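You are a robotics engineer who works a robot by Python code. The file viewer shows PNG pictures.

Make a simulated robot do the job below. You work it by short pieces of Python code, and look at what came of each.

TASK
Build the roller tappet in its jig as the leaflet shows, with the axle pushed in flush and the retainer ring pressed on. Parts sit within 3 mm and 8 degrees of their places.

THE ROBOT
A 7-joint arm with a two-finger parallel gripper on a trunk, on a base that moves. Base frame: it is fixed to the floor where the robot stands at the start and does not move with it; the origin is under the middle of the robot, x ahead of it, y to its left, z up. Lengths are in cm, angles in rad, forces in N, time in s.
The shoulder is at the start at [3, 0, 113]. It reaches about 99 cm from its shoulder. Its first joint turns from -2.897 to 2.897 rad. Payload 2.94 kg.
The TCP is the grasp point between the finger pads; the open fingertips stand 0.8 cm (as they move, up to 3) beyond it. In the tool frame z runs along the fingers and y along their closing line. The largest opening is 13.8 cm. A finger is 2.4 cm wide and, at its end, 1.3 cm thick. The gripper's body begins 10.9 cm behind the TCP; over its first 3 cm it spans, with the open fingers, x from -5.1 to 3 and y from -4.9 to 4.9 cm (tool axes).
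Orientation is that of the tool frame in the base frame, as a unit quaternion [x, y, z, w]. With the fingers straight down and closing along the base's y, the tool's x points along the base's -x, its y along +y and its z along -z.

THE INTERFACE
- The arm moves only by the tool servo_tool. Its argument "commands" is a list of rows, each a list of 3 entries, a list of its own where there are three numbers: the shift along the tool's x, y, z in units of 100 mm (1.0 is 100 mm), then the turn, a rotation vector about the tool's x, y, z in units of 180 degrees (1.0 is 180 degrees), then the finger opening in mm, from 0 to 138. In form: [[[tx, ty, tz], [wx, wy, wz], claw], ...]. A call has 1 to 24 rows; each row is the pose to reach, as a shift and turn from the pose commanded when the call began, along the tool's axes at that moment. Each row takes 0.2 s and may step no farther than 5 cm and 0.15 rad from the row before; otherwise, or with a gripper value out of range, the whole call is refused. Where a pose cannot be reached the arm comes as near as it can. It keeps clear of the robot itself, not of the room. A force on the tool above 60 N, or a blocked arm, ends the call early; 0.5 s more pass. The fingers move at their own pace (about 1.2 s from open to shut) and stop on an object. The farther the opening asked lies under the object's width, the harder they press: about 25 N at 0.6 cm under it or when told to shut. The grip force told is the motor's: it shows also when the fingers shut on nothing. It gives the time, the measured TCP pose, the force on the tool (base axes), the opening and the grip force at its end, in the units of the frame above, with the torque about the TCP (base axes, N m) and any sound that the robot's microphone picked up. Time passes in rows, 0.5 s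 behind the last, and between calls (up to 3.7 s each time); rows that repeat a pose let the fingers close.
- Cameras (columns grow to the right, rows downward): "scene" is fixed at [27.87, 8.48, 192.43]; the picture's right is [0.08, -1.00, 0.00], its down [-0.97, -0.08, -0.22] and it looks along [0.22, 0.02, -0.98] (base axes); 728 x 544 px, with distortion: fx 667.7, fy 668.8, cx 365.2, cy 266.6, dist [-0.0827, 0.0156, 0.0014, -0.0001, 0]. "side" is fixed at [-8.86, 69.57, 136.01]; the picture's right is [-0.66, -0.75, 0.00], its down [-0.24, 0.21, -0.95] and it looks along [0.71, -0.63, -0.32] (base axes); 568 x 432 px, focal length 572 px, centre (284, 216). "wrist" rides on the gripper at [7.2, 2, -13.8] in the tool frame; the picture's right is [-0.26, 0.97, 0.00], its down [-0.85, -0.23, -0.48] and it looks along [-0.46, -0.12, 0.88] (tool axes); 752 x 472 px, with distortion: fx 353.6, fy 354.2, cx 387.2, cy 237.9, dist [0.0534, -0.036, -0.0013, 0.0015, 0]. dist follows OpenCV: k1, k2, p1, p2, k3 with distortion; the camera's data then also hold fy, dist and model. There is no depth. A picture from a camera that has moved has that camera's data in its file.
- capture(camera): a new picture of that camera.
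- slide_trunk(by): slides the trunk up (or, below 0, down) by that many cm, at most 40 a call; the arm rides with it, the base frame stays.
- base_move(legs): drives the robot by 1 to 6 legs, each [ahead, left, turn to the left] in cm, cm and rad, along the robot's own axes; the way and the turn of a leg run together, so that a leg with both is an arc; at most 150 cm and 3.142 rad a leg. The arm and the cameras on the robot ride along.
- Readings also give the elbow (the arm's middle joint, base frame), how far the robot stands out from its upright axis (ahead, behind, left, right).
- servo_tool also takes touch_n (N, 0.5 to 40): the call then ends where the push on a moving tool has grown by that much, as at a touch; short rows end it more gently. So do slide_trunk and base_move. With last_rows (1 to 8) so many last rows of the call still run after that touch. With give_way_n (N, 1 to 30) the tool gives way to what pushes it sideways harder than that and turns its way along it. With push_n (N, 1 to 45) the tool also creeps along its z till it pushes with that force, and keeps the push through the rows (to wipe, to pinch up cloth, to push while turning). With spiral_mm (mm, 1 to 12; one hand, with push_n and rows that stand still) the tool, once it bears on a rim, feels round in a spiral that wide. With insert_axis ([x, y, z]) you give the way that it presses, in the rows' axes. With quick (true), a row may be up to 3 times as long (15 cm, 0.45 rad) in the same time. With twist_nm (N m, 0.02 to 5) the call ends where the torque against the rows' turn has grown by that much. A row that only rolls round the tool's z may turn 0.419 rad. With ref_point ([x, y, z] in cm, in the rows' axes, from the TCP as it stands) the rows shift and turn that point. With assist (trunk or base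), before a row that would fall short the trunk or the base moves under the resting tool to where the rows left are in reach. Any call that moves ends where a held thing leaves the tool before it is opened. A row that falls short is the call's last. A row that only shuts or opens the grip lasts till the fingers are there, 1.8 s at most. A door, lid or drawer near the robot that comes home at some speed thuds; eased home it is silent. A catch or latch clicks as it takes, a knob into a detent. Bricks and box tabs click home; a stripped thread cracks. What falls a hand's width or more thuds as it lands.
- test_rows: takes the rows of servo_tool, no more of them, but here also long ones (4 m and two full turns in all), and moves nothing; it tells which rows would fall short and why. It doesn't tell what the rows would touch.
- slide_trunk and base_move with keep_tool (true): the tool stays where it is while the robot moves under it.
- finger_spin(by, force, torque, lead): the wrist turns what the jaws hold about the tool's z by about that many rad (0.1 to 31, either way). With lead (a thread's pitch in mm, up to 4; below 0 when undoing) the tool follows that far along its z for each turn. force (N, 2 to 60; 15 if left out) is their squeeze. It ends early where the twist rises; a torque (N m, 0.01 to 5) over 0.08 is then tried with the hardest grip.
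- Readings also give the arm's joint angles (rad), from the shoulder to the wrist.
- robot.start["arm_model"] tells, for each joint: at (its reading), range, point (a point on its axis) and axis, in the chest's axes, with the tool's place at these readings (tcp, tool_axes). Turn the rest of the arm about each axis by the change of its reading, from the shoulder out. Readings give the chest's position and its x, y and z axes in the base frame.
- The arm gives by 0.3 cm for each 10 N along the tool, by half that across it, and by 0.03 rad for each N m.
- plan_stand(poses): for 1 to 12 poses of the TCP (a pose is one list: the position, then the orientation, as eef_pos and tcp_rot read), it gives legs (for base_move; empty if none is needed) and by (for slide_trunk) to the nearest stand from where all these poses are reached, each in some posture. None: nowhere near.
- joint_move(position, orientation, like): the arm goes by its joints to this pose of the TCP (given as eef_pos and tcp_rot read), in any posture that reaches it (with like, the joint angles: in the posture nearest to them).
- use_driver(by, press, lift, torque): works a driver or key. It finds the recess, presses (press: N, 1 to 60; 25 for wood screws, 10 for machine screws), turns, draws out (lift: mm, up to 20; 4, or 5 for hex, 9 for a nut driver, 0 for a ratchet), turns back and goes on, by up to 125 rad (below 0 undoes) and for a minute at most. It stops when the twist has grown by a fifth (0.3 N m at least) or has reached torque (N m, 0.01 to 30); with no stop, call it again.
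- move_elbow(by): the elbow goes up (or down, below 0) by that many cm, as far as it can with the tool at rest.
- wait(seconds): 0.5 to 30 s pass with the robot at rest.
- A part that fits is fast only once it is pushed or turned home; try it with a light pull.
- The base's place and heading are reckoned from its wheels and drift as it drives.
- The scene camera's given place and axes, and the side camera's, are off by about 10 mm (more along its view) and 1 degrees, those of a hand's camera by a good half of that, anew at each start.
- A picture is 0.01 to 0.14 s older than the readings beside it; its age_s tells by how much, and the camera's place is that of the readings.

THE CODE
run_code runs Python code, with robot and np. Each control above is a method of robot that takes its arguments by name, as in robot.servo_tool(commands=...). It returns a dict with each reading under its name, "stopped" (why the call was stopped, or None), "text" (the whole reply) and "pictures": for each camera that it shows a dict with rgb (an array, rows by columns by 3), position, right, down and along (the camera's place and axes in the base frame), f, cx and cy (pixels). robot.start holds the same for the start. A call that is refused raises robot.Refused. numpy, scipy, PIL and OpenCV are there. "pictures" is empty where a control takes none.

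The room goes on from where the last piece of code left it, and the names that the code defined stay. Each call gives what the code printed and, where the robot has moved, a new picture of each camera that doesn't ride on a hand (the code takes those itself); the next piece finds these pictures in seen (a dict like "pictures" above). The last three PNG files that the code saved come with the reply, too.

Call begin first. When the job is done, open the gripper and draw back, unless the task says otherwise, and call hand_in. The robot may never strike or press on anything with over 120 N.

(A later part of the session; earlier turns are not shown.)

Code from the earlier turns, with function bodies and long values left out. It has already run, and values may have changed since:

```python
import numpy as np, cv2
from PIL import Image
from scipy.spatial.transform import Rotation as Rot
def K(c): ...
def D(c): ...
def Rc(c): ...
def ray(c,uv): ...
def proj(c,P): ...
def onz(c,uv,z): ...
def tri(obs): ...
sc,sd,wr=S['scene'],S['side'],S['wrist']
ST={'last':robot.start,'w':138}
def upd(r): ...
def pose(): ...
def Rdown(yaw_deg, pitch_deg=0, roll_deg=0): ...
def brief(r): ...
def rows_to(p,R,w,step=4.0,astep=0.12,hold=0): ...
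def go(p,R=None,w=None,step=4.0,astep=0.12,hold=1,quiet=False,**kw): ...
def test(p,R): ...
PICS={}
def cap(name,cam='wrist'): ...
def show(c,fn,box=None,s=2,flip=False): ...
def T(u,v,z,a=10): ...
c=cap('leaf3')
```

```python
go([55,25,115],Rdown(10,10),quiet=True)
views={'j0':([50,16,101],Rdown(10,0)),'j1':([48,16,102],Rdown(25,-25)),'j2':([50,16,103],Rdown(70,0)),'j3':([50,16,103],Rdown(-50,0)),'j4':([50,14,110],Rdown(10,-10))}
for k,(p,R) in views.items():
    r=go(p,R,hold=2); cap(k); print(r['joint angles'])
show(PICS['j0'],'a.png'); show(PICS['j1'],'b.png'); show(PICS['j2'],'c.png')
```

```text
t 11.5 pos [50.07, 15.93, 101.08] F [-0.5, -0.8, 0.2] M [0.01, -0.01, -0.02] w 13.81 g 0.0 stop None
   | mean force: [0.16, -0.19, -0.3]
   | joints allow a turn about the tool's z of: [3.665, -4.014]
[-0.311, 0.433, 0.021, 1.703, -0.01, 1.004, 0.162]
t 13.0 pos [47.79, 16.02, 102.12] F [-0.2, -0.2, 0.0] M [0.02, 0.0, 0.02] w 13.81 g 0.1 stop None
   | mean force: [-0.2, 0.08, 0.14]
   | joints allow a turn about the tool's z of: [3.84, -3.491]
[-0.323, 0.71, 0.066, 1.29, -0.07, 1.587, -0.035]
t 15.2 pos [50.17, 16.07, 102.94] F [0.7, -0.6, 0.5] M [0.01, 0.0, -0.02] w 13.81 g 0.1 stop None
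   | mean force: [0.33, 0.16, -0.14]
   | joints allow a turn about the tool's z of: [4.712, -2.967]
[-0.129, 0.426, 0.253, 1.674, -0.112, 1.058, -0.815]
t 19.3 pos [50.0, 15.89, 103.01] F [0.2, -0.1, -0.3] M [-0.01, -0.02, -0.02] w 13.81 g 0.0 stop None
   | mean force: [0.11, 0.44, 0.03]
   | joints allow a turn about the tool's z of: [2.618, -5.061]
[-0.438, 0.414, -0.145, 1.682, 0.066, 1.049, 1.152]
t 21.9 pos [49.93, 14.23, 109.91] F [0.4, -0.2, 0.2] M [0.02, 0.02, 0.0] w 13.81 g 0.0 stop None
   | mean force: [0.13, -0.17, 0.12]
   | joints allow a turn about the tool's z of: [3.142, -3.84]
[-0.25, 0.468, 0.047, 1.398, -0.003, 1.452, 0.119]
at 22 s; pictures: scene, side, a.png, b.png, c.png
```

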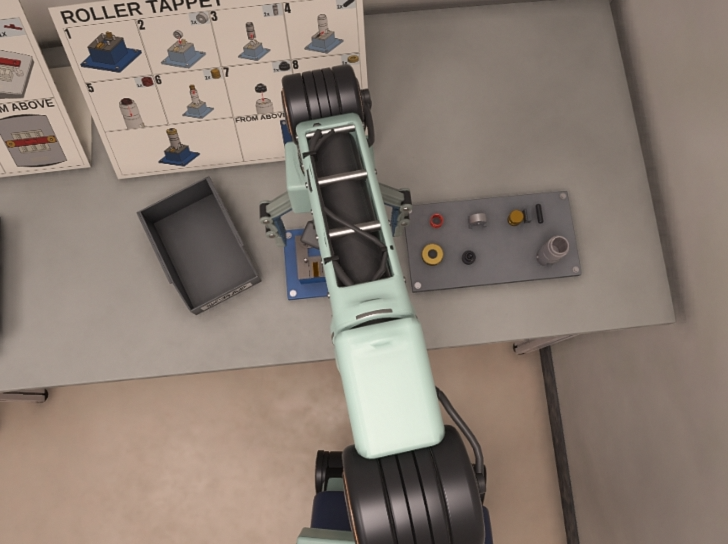

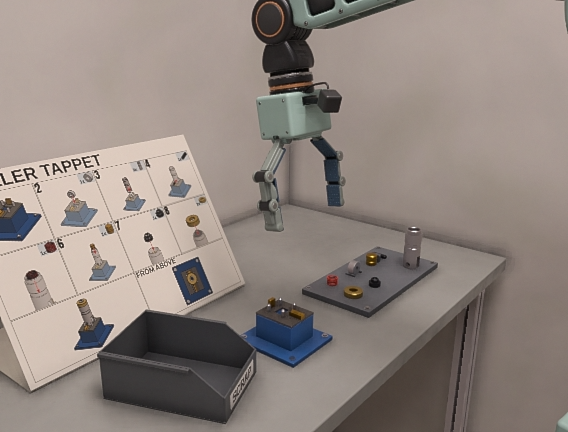

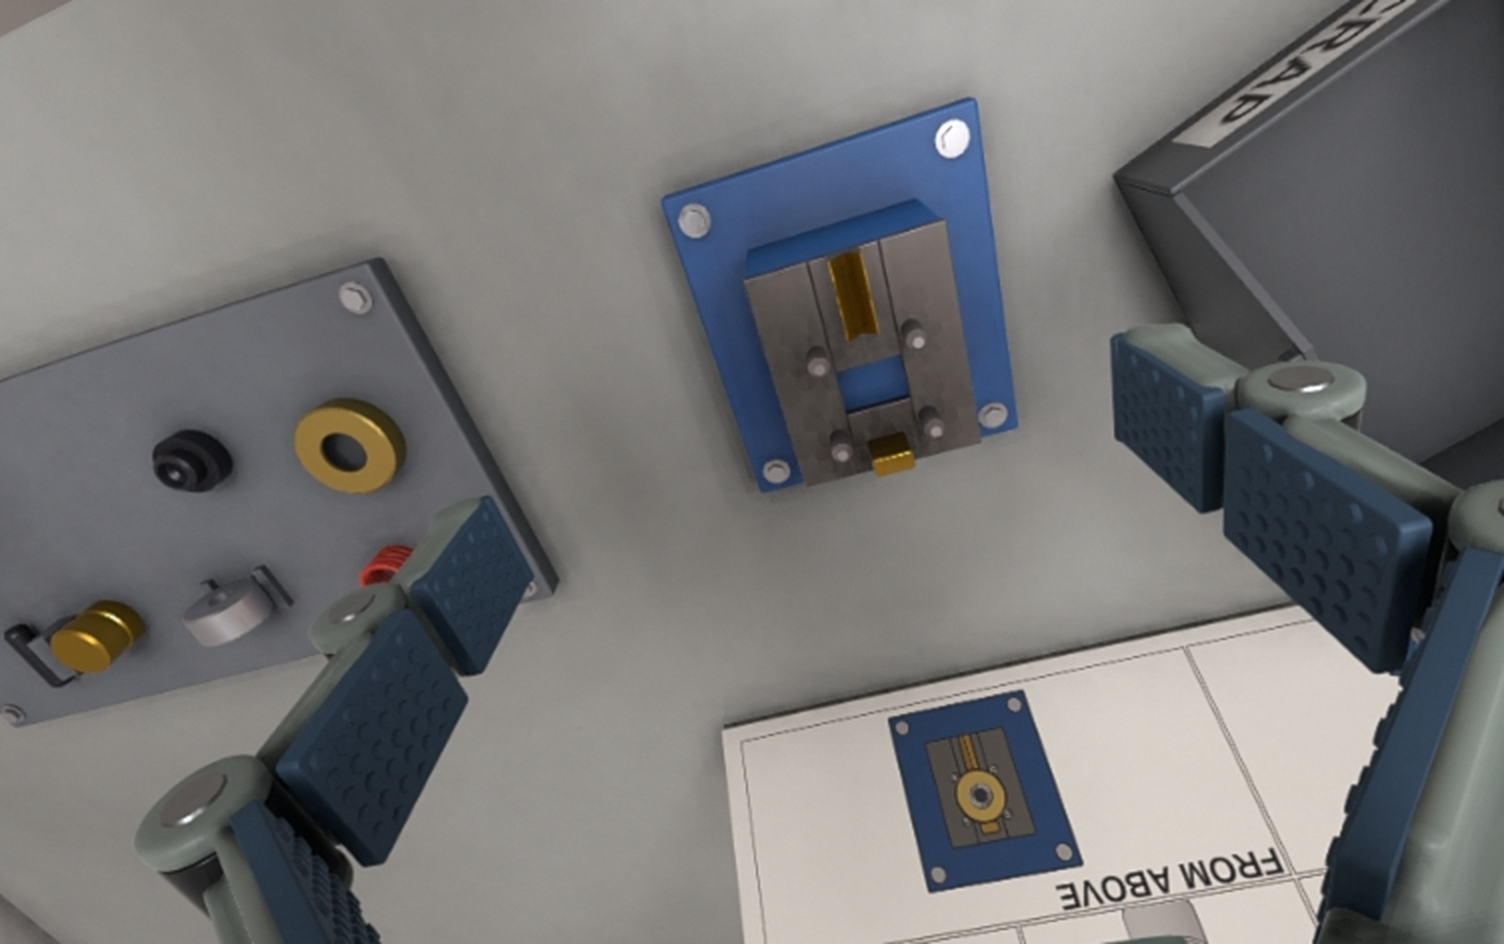

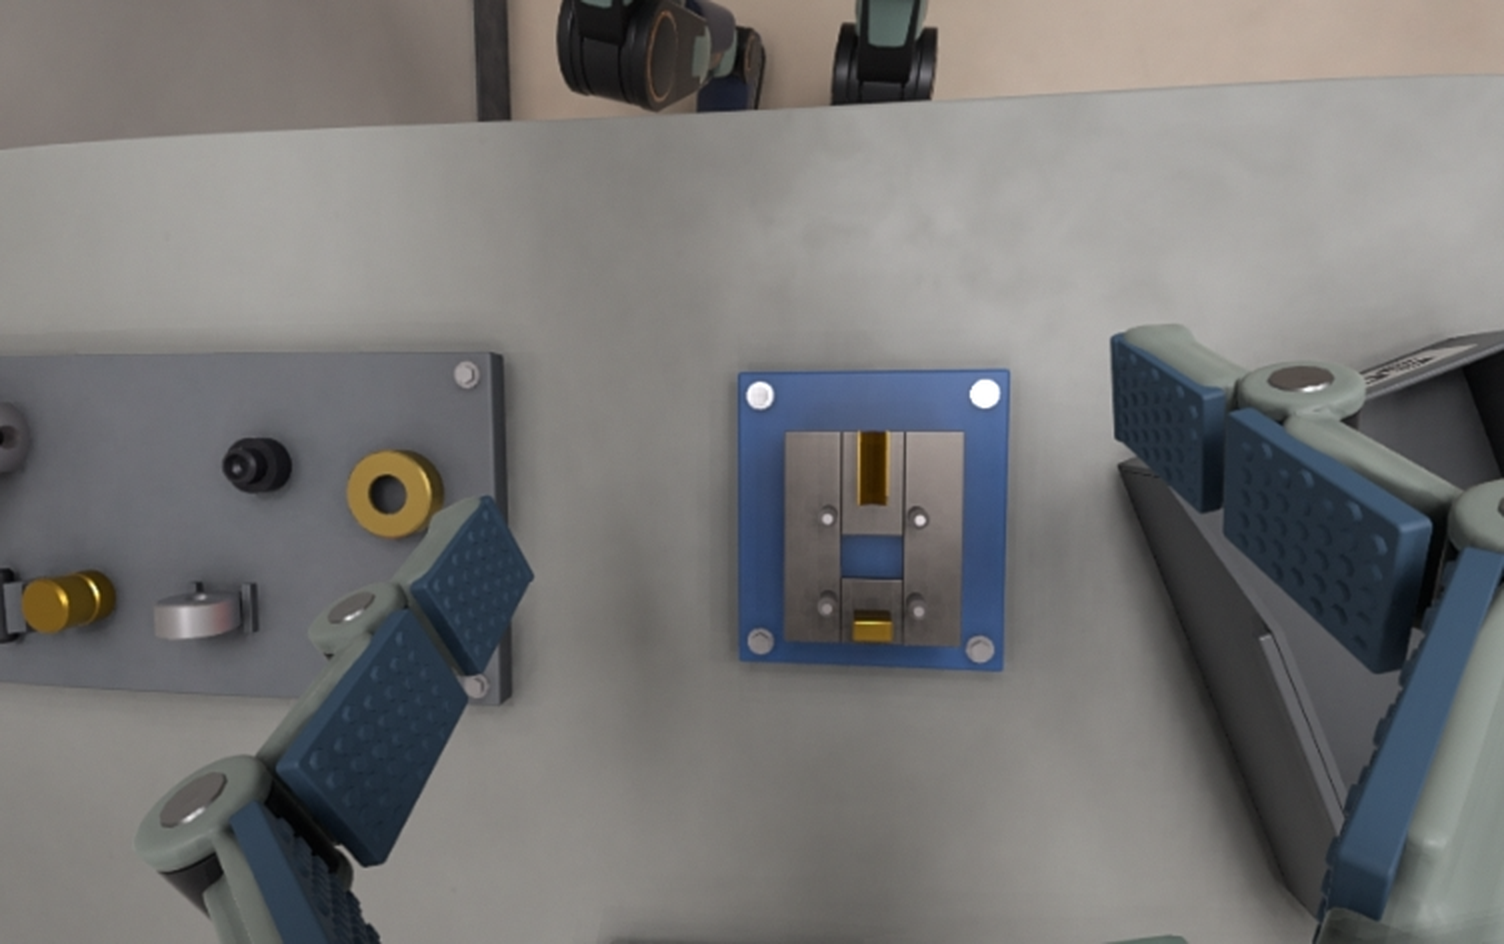

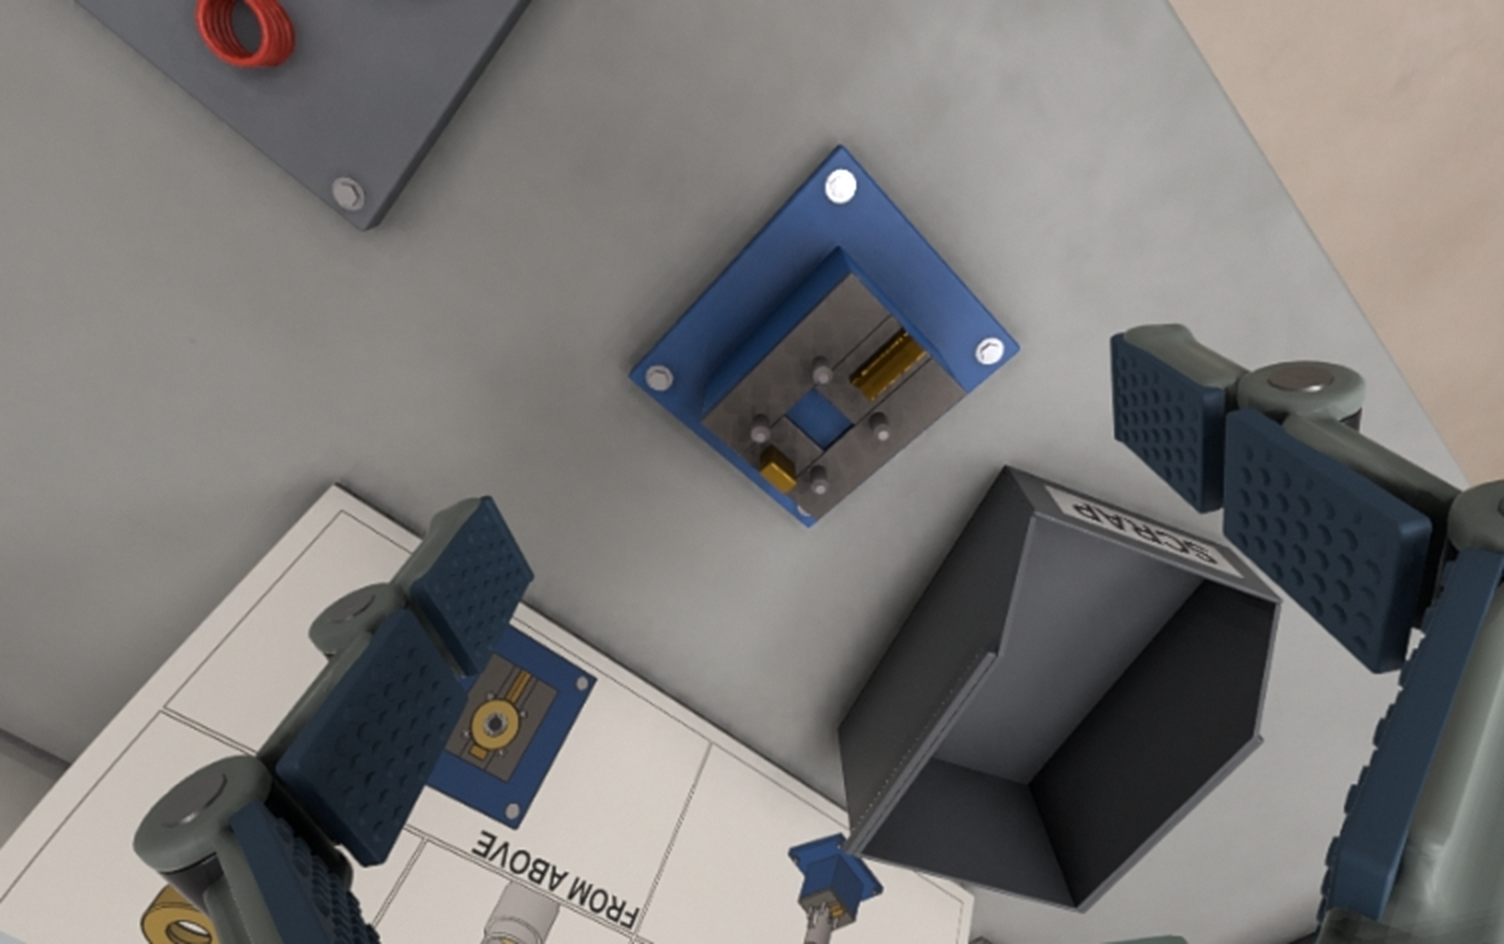

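```python
views={'t0':([53,-3,104],Rdown(10,0)),'t1':([52,-8,106],Rdown(25,-25)),'t2':([55,-14,104],Rdown(10,0)),'t3':([55,-12,105],Rdown(70,0)),'t4':([55,-10,105],Rdown(-50,0)),'t5':([56,-10,105],Rdown(-80,20))}
for k,(p,R) in views.items():
    r=go(p,R,hold=2); cap(k); print(r['joint angles'])
show(PICS['t0'],'a.png'); show(PICS['t1'],'b.png'); show(PICS['t2'],'c.png')
```

```text
t 23.4 pos [53.09, -3.19, 103.95] F [0.8, 0.1, 0.3] M [0.0, 0.0, -0.02] w 13.81 g 0.0 stop None
   | mean force: [0.39, -0.45, -0.09]
   | joints allow a turn about the tool's z of: [4.014, -3.491]
[0.044, 0.417, -0.03, 1.641, 0.017, 1.082, -0.26]
t 25.1 pos [52.03, -7.96, 106.15] F [0.0, -0.2, -0.6] M [-0.01, -0.02, 0.01] w 13.81 g 0.0 stop None
   | mean force: [0.33, -0.27, -0.12]
   | joints allow a turn about the tool's z of: [4.189, -2.793]
[0.026, 0.681, -0.044, 1.22, -0.178, 1.63, -0.468]
t 26.6 pos [54.98, -13.94, 103.98] F [0.7, 0.2, 0.3] M [-0.03, 0.01, -0.04] w 13.81 g 0.1 stop None
   | mean force: [0.28, 0.02, -0.32]
   | joints allow a turn about the tool's z of: [4.189, -3.316]
[0.229, 0.506, -0.051, 1.497, 0.033, 1.134, -0.464]
t 28.8 pos [54.9, -12.15, 104.94] F [0.2, -0.5, -0.2] M [-0.01, -0.01, 0.04] w 13.81 g 0.1 stop None
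   | mean force: [0.1, 0.13, -0.01]
   | joints allow a turn about the tool's z of: [5.061, -2.269]
[0.344, 0.49, 0.164, 1.499, -0.087, 1.157, -1.391]
t 33.0 pos [55.14, -9.87, 104.99] F [-0.3, -0.3, -0.1] M [0.01, 0.05, -0.02] w 13.81 g 0.0 stop None
   | mean force: [0.26, 0.25, 0.45]
   | joints allow a turn about the tool's z of: [2.967, -4.363]
[-0.009, 0.496, -0.271, 1.506, 0.136, 1.162, 0.59]
t 35.1 pos [55.92, -10.0, 105.11] F [0.0, -0.4, -1.3] M [0.02, 0.0, 0.01] w 13.81 g 0.0 stop None
   | mean force: [0.14, 0.06, 0.28]
   | joints allow a turn about the tool's z of: [2.443, -4.712]
[-0.346, 0.494, -0.496, 1.602, -0.126, 1.009, 1.372]
at 35 s; pictures: scene, side, a.png, b.png, c.png
```

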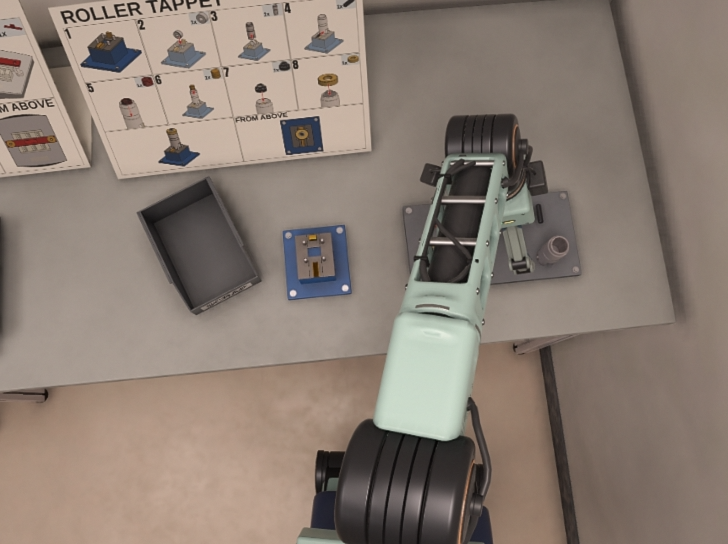

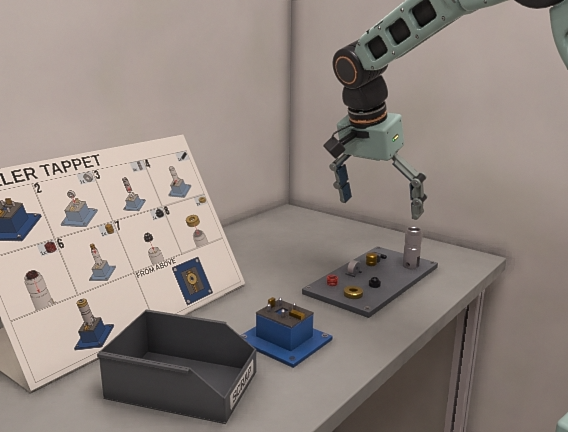

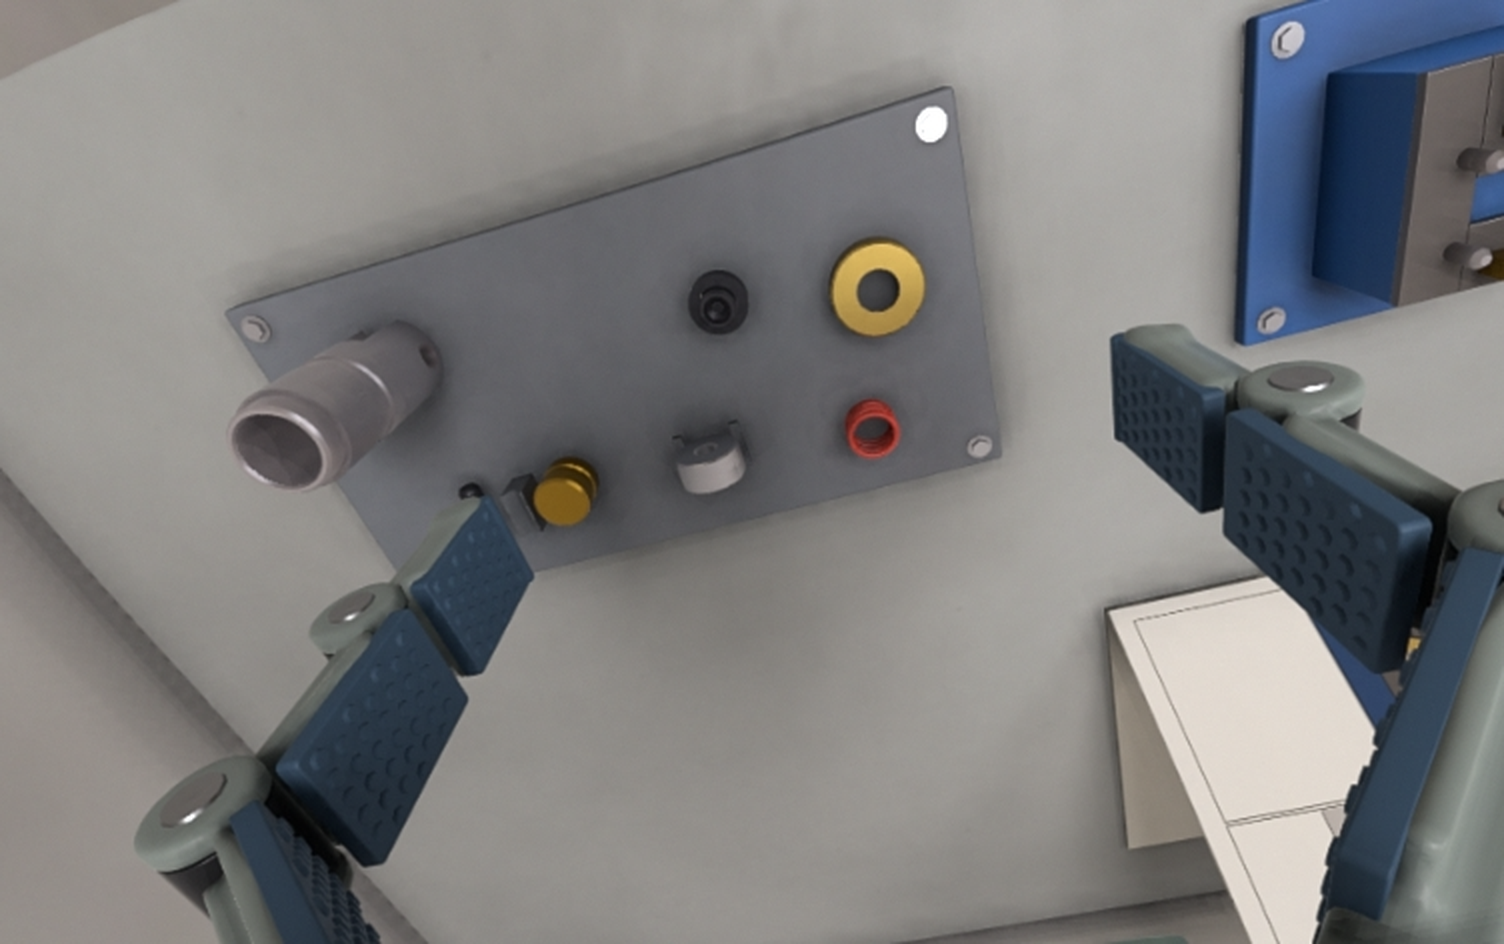

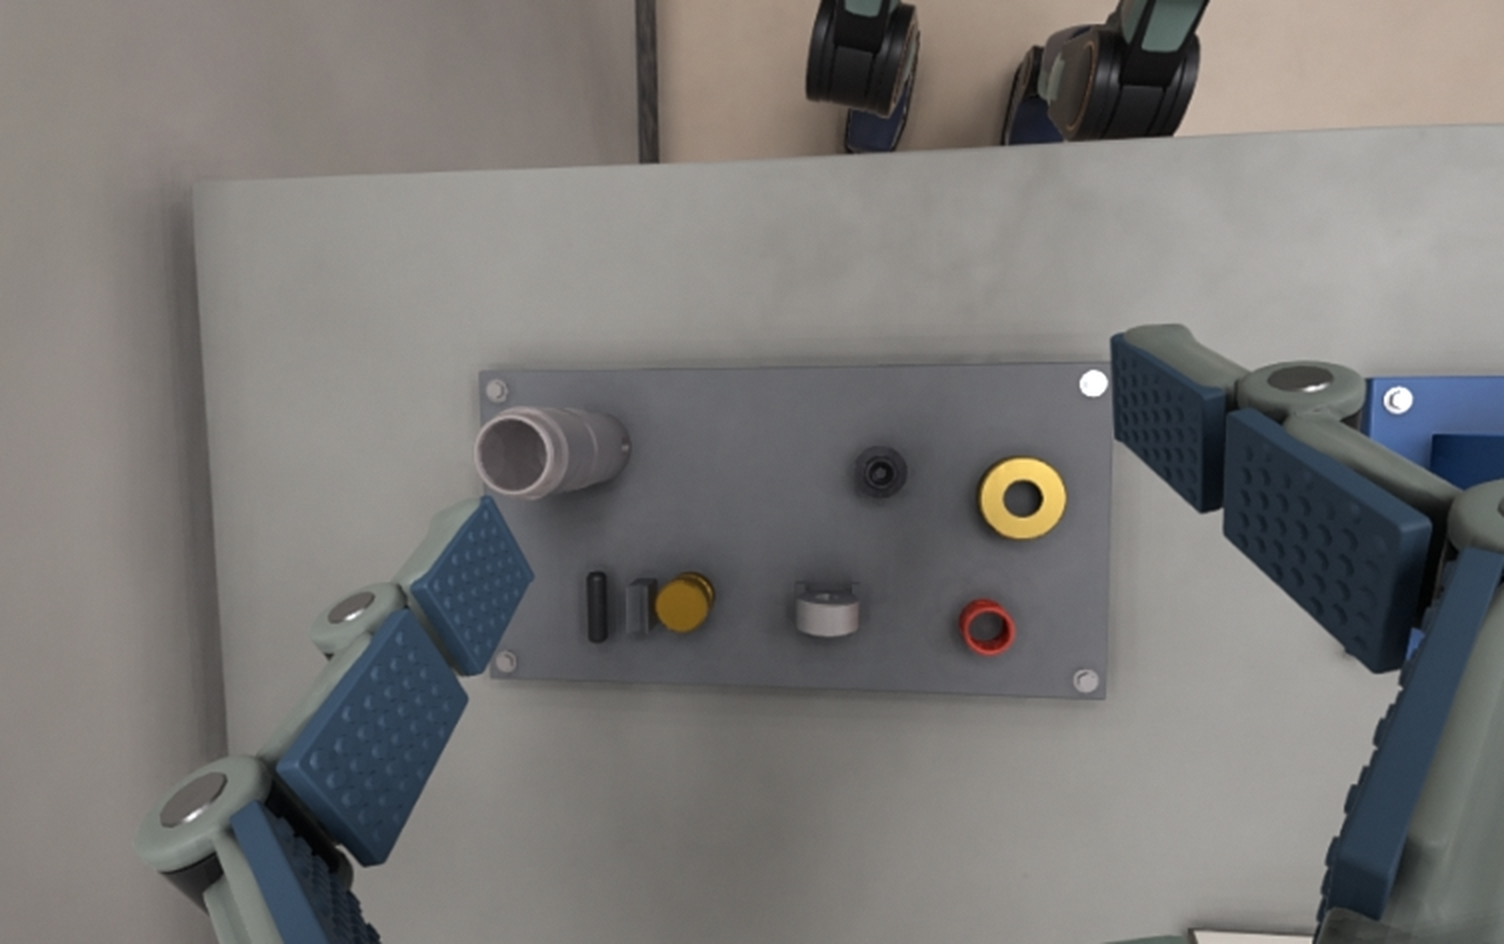

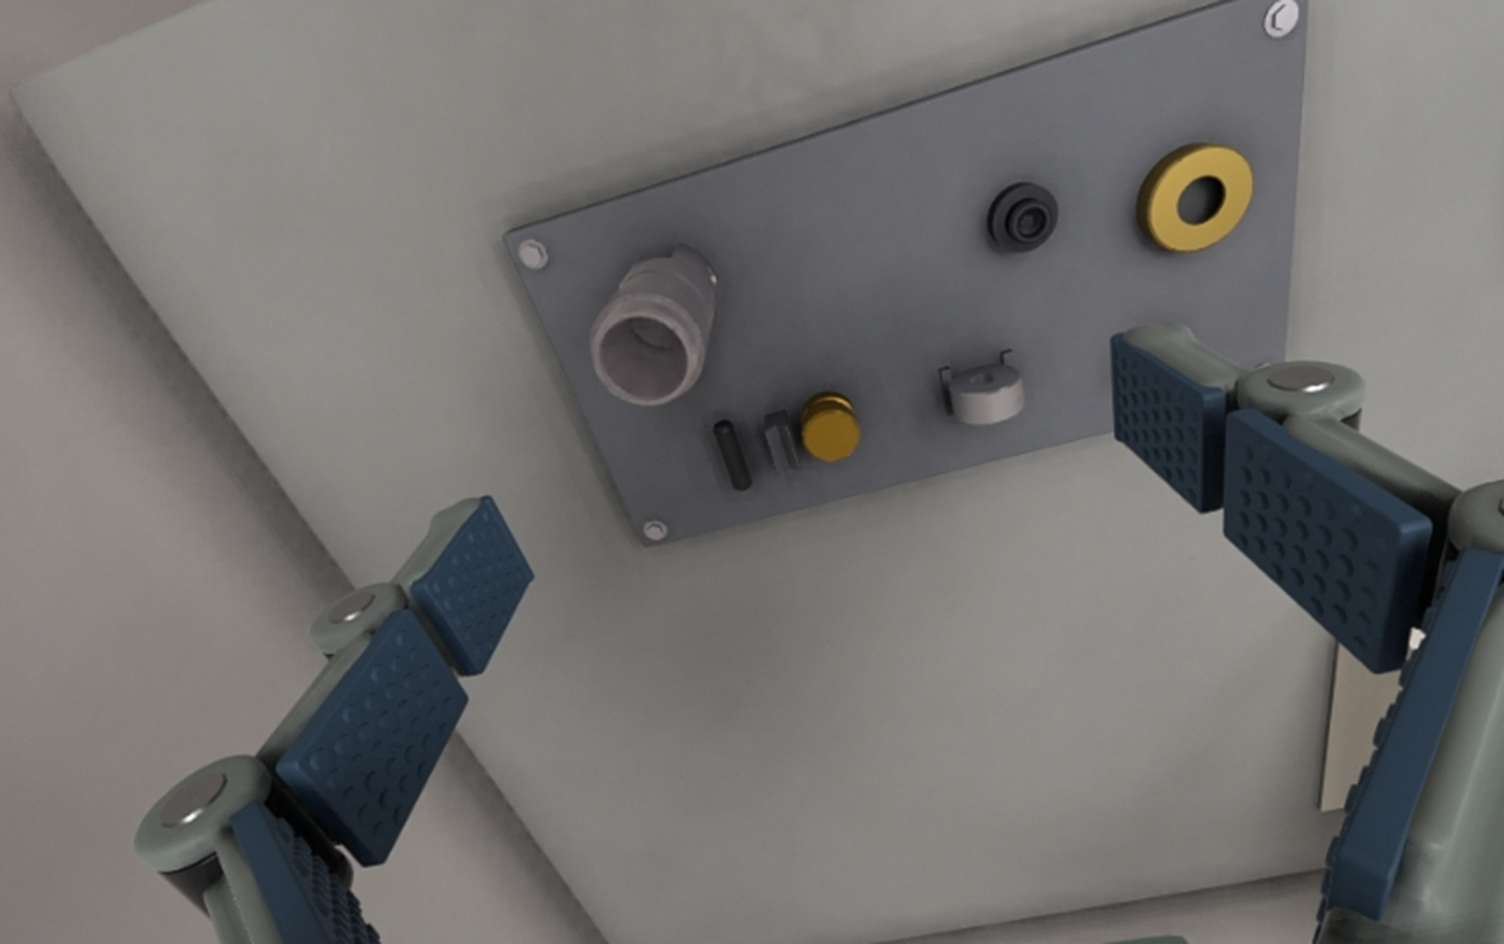

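```python
show(PICS['t3'],'a.png'); show(PICS['t4'],'b.png'); show(PICS['t5'],'c.png')
```

```text
at 35 s; pictures: a.png, b.png, c.png
```

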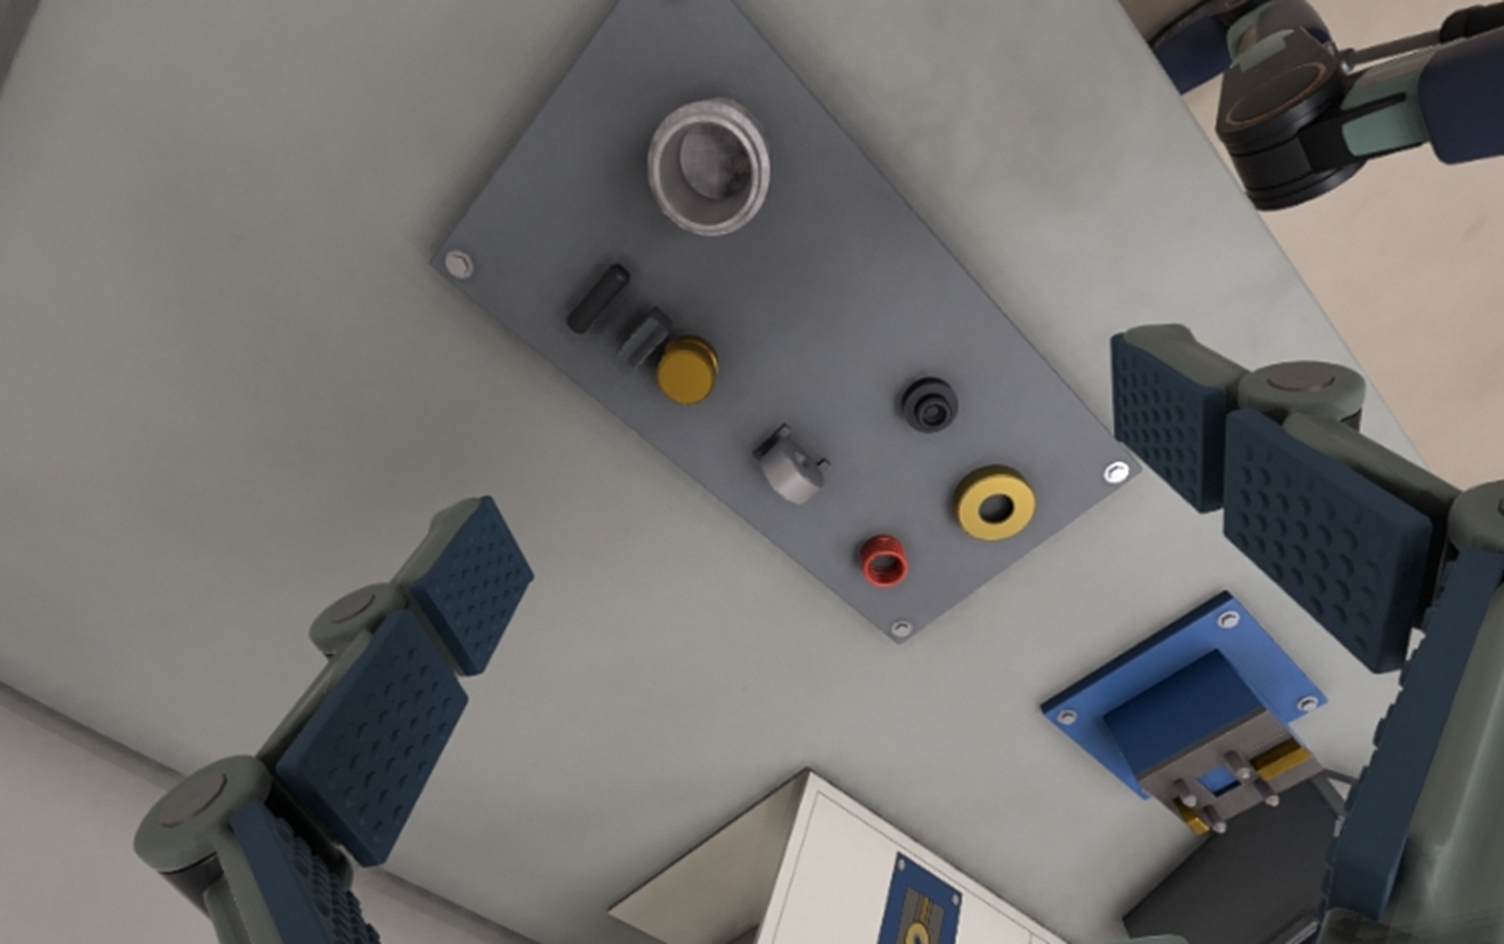

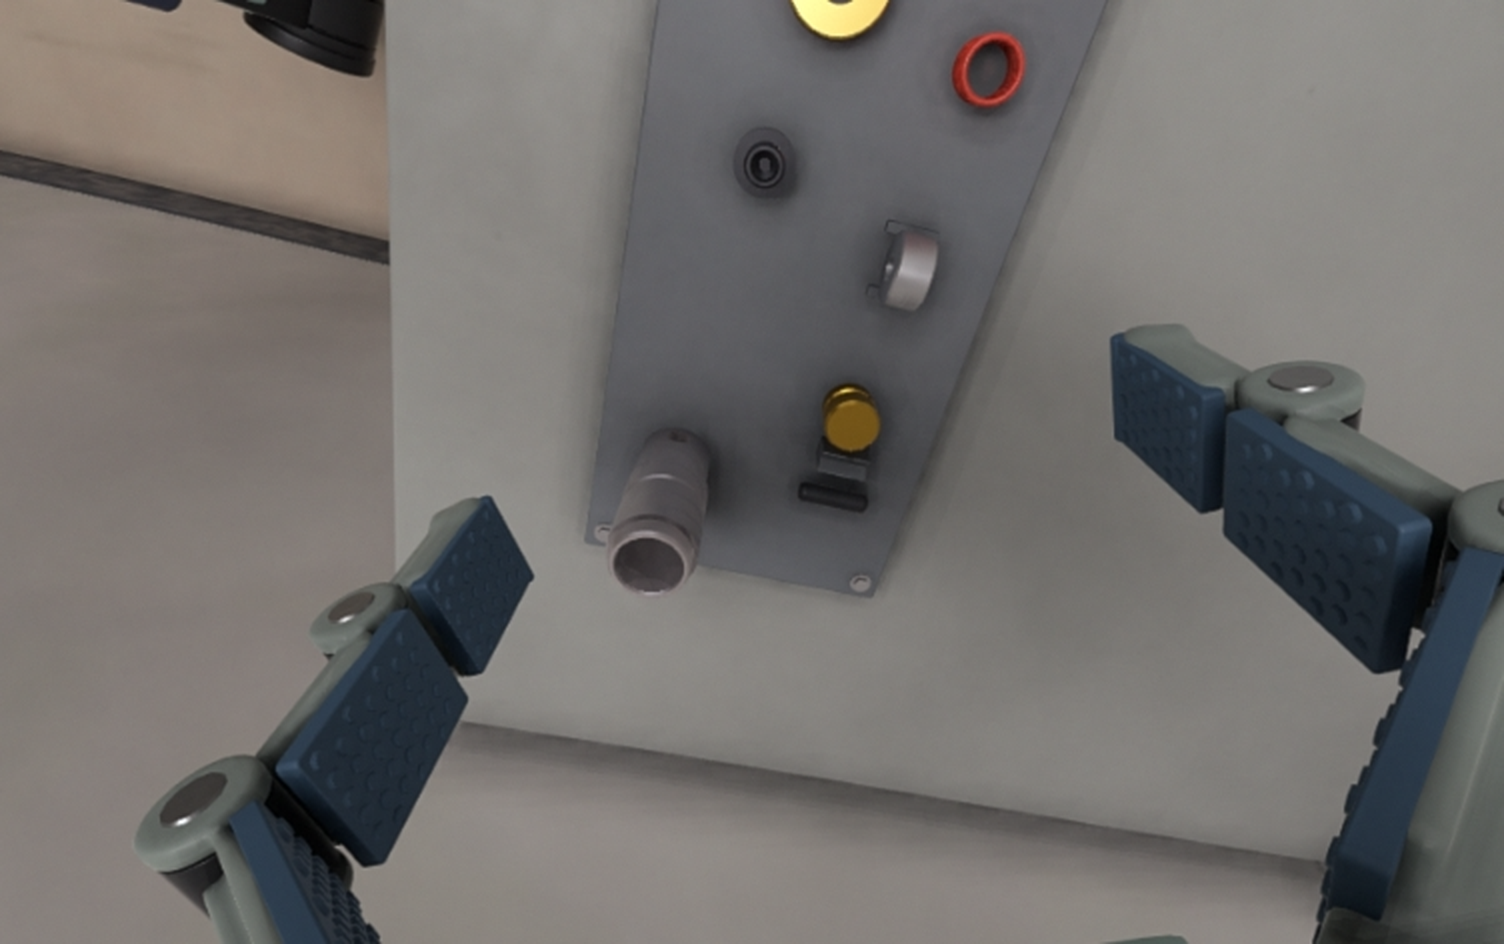

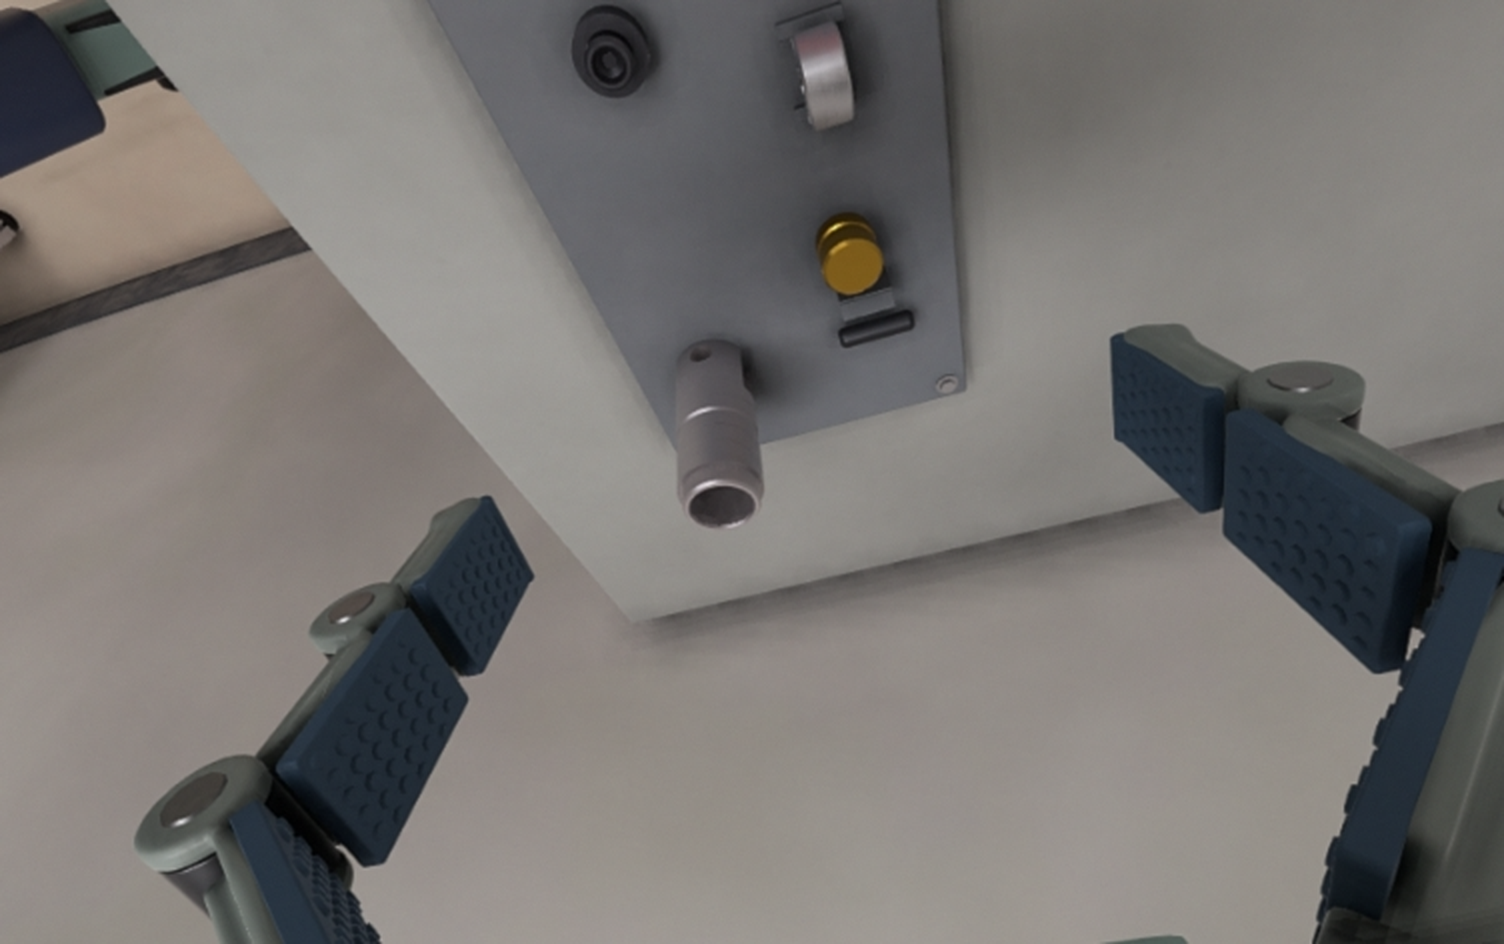

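```python
show(PICS['j3'],'a.png'); show(PICS['j4'],'b.png')
```

```text
at 35 s; pictures: a.png, b.png
```

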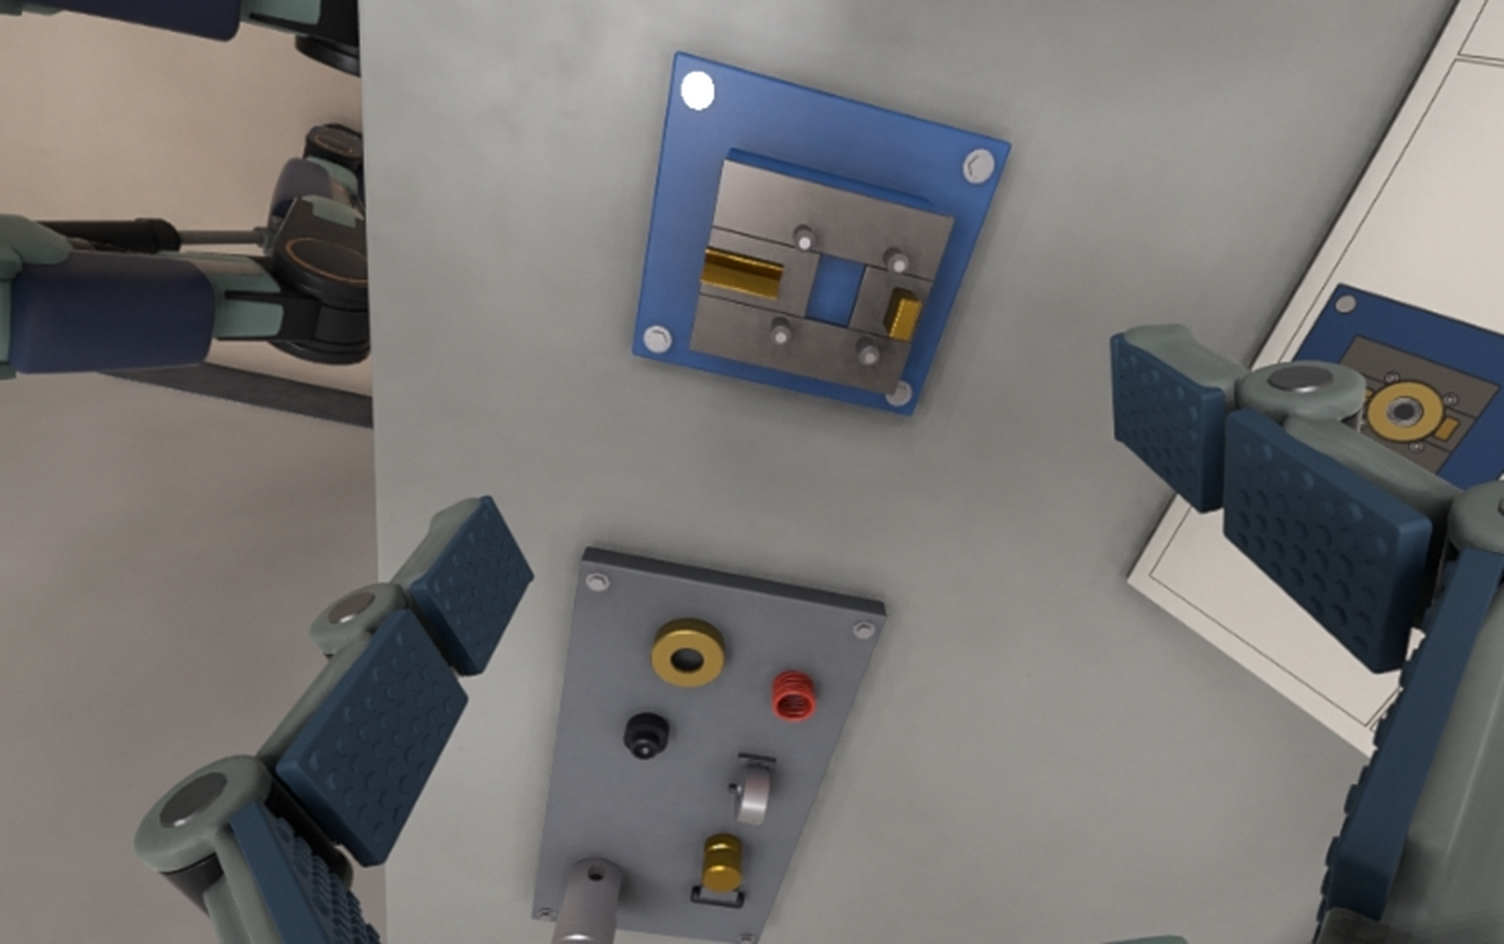

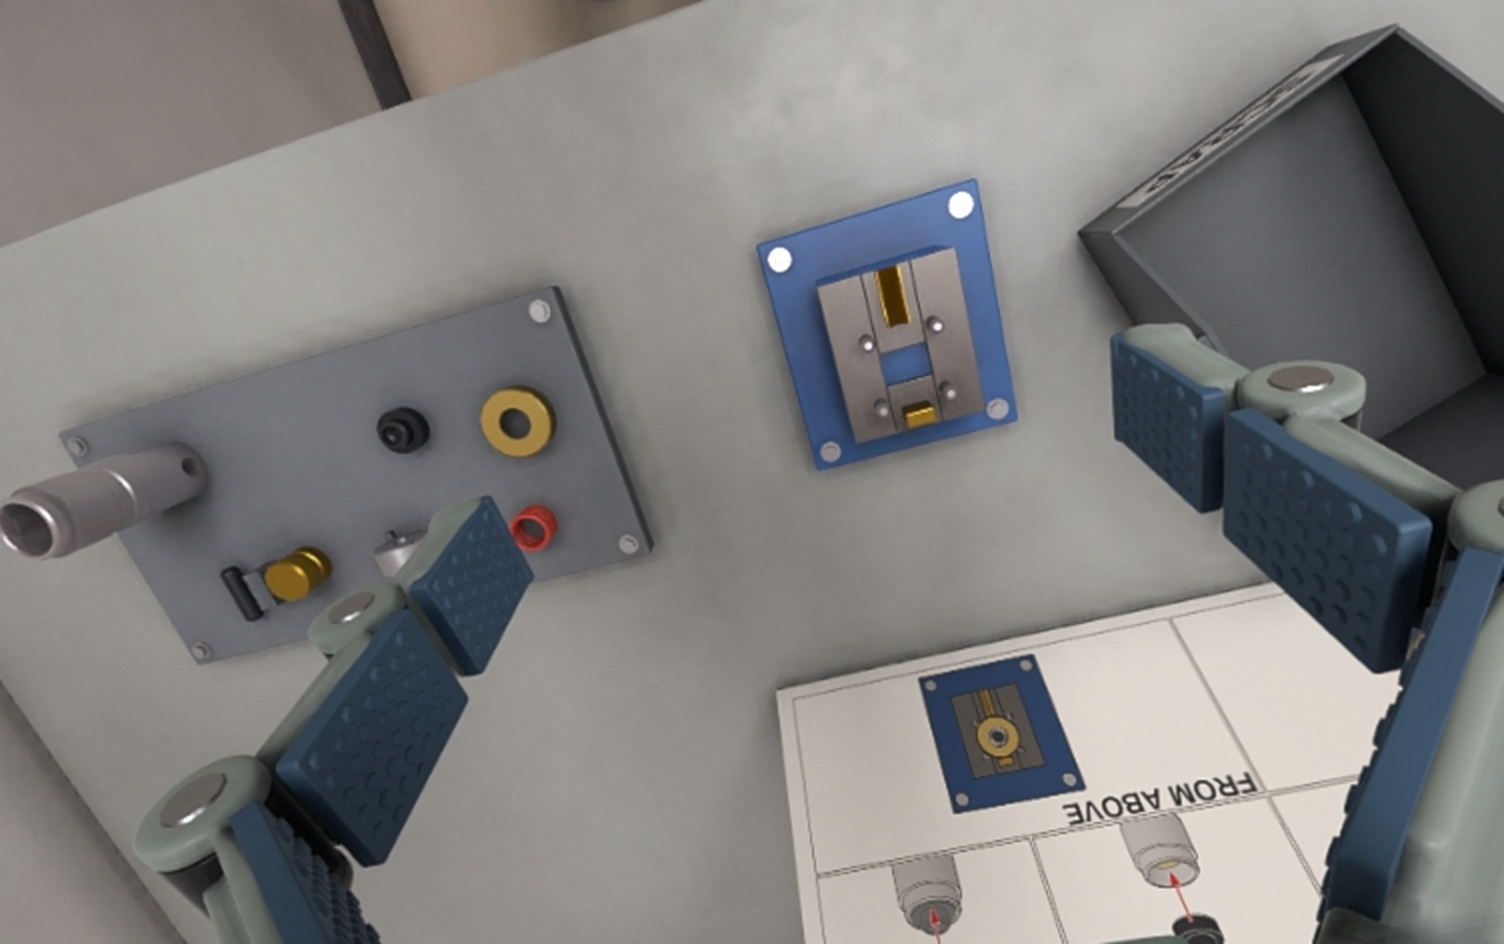

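```python
OBS={
'j0':dict(A=(694,220),B=(952,138),C=(776,471),D=(992,414),E=(355,297),H=(13,714),p1=(819,367),p2=(917,341),p3=(842,452),p4=(935,428),c1=(745,280),c2=(945,220),c3=(808,486),c4=(981,442),ring=(345,450),pl=(81,644)),
'j1':dict(A=(760,395),B=(985,393),C=(760,641),D=(980,649),E=(466,374),F=(476,686),p1=(827,519),p2=(920,520),p3=(827,608),p4=(918,610),c1=(785,432),c2=(963,432),c3=(784,640),c4=(961,646),ring=(388,494),pl=(46,605)),
'j2':dict(A=(841,186),B=(989,351),C=(659,378),F=(348,193),p1=(822,375),p2=(882,432),p3=(760,434),p4=(820,486),c1=(851,273),c2=(966,394),c3=(702,417),c4=(815,521)),
'j3':dict(A=(657,338),B=(698,90),C=(899,393),D=(978,166),E=(597,581),F=(864,629),G=(546,913),p1=(781,336),p2=(805,242),p3=(869,355),p4=(899,264),c1=(690,349),c2=(724,160),c3=(896,394),c4=(953,217),ring=(687,658),pl=(722,877)),
'j4':dict(A=(779,259),B=(961,204),C=(830,451),D=(997,408),E=(540,310),F=(628,544),G=(78,445),H=(201,650),p1=(868,345),p2=(937,325),p3=(883,410),p4=(950,393),ring=(515,423),pl=(288,580)),
't0':dict(A=(1288,39),C=(1271,320),E=(931,124),F=(980,446),G=(255,328),ring=(878,290),pl=(563,499),body=(278,449)),
't1':dict(A=(1398,400),E=(1094,383),F=(1086,680),G=(497,390),H=(506,661),ring=(1023,498),pl=(683,605),body=(514,454)),
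't2':dict(E=(1281,18),G=(533,254),H=(655,530),ring=(1201,199),pl=(831,434),body=(644,359)),
't3':dict(E=(1116,472),F=(902,628),H=(459,264),A=(1228,619),B=(1308,704),C=(1067,717),ring=(996,508),pl=(687,376),body=(708,173)),
't4':dict(H=(860,582),pl=(852,424),body=(649,564)),
't5':dict(H=(947,384),pl=(853,266),body=(722,506)),
}
def n2(uv,s=2): return (np.array(uv,float)+0.5)/s-0.5
from scipy.optimize import least_squares
c=PICS['j0']; p,R=c['tcp']
print(R.T@(c['position']-p), R.T@Rc(c))
HE0p=np.mean([PICS[k]['tcp'][1].T@(PICS[k]['position']-PICS[k]['tcp'][0]) for k in OBS],0)
HE0R=Rot.from_matrix([PICS[k]['tcp'][1].T@Rc(PICS[k]) for k in OBS]).mean().as_matrix()
print(HE0p,[np.round(PICS[k]['tcp'][1].T@(PICS[k]['position']-PICS[k]['tcp'][0])-HE0p,2) for k in OBS])
HE=np.zeros(6)
def camof(c,he=None,dv=None):
    he=HE if he is None else he
    p,R=c['tcp']
    if dv is not None: p=p+dv[:3]; R=Rot.from_rotvec(dv[3:]).as_matrix()@R
    Rw=R@Rot.from_rotvec(he[3:]).as_matrix()@HE0R
    d=dict(c); d['position']=p+R@(HE0p+he[:3]); d['right'],d['down'],d['along']=Rw.T
    return d
def BA(OBS,sp=0.03,sr=0.001):
    names=sorted({n for v in OBS.values() for n in v}); vs=list(OBS)
    P0=np.array([tri([(camof(PICS[k]),n2(OBS[k][n])) for k in vs if n in OBS[k]])[0] for n in names])
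    def f(x):
        he=x[:6];P=x[6:6+3*len(names)].reshape(-1,3);dv=x[6+3*len(names):].reshape(-1,6);res=[]
        for i,k in enumerate(vs):
            cc=camof(PICS[k],he,dv[i]); ns=list(OBS[k])
            res.append(((proj(cc,P[[names.index(n) for n in ns]])-n2([OBS[k][n] for n in ns]))/0.35).ravel())
        res.append((dv/np.array([sp]*3+[sr]*3)).ravel()); res.append(he/np.array([.6]*3+[.012]*3))
        return np.concatenate(res)
    s=least_squares(f,np.r_[HE,P0.ravel(),np.zeros(6*len(vs))],loss='soft_l1',f_scale=2,x_scale='jac')
    x=s.x; cov=np.linalg.inv(s.jac.T@s.jac)
    nres=2*sum(len(v) for v in OBS.values())
    print('rms px',np.sqrt(np.mean(s.fun[:nres]**2))*0.35,'he',x[:6],'sd',np.sqrt(np.diag(cov))[:6])
    return x[:6],dict(zip(names,x[6:6+3*len(names)].reshape(-1,3))),dict(zip(vs,x[6+3*len(names):].reshape(-1,6)))
HE,PT,DV=BA(OBS)
for k,v in PT.items(): print(k,v)
for k,v in DV.items(): print(k,v[:3],v[3:]*1000)
```

```text
[  7.355   2.026 -14.12 ] [[-0.259 -0.85  -0.458]
 [ 0.966 -0.228 -0.124]
 [ 0.001 -0.474  0.88 ]]
[  7.265   1.98  -13.871] [array([ 0.09,  0.05, -0.25]), array([-0.15,  0.04,  0.08]), array([0.07, 0.12, 0.08]), array([ 0.06, -0.11,  0.06]), array([ 0.03, -0.25, -0.01]), array([-0.08, -0.02,  0.03]), array([0.02, 0.05, 0.13]), array([ 0.19,  0.05, -0.02]), array([-0.26,  0.06, -0.06]), array([ 0.04,  0.06, -0.12]), array([ 0.01, -0.05,  0.08])]
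rms px 0.31934640072779513 he [ 0.169 -0.626  0.247 -0.009 -0.01   0.003] sd [0.034 0.031 0.071 0.001 0.001 0.001]
A [46.006 13.417 91.105]
B [44.504 21.44  91.167]
C [55.231 15.144 91.131]
D [53.716 23.175 91.091]
E [47.308  2.156 91.43 ]
F [59.303  4.425 91.472]
G [ 51.973 -22.658  91.353]
H [ 63.962 -20.364  91.445]
body [ 53.553 -17.835  99.075]
c1 [47.076 14.979 95.189]
c2 [46.054 20.364 95.264]
c3 [53.703 16.208 95.099]
c4 [52.634 21.642 95.221]
p1 [49.373 16.802 96.208]
p2 [48.86  19.489 96.276]
p3 [52.059 17.318 96.194]
p4 [51.55  20.009 96.214]
pl [ 59.209 -12.51   93.231]
ring [52.3    0.254 92.253]
j0 [-0.044  0.036  0.056] [-0.418  0.562 -0.142]
j1 [ 0.012  0.032 -0.059] [1.099 0.146 1.426]
j2 [-0.045 -0.026  0.012] [-0.553  0.498  0.399]
j3 [ 0.019  0.019 -0.025] [ 0.39  -0.369 -0.646]
j4 [ 0.039 -0.106 -0.   ] [-0.905 -0.737 -0.914]
t0 [ 0.069 -0.013 -0.013] [-0.884 -0.309  0.768]
t1 [-0.06  -0.032 -0.019] [ 0.01   0.246 -0.279]
t2 [-0.041 -0.018  0.004] [ 0.178  0.177 -2.058]
t3 [0.054 0.081 0.056] [ 1.176 -0.208  0.386]
t4 [-0.028  0.001  0.006] [0.09  0.217 0.079]
t5 [ 0.028  0.007 -0.007] [ 0.064 -0.255  0.487]
at 35 s; pictures: none, as the robot has not moved
```

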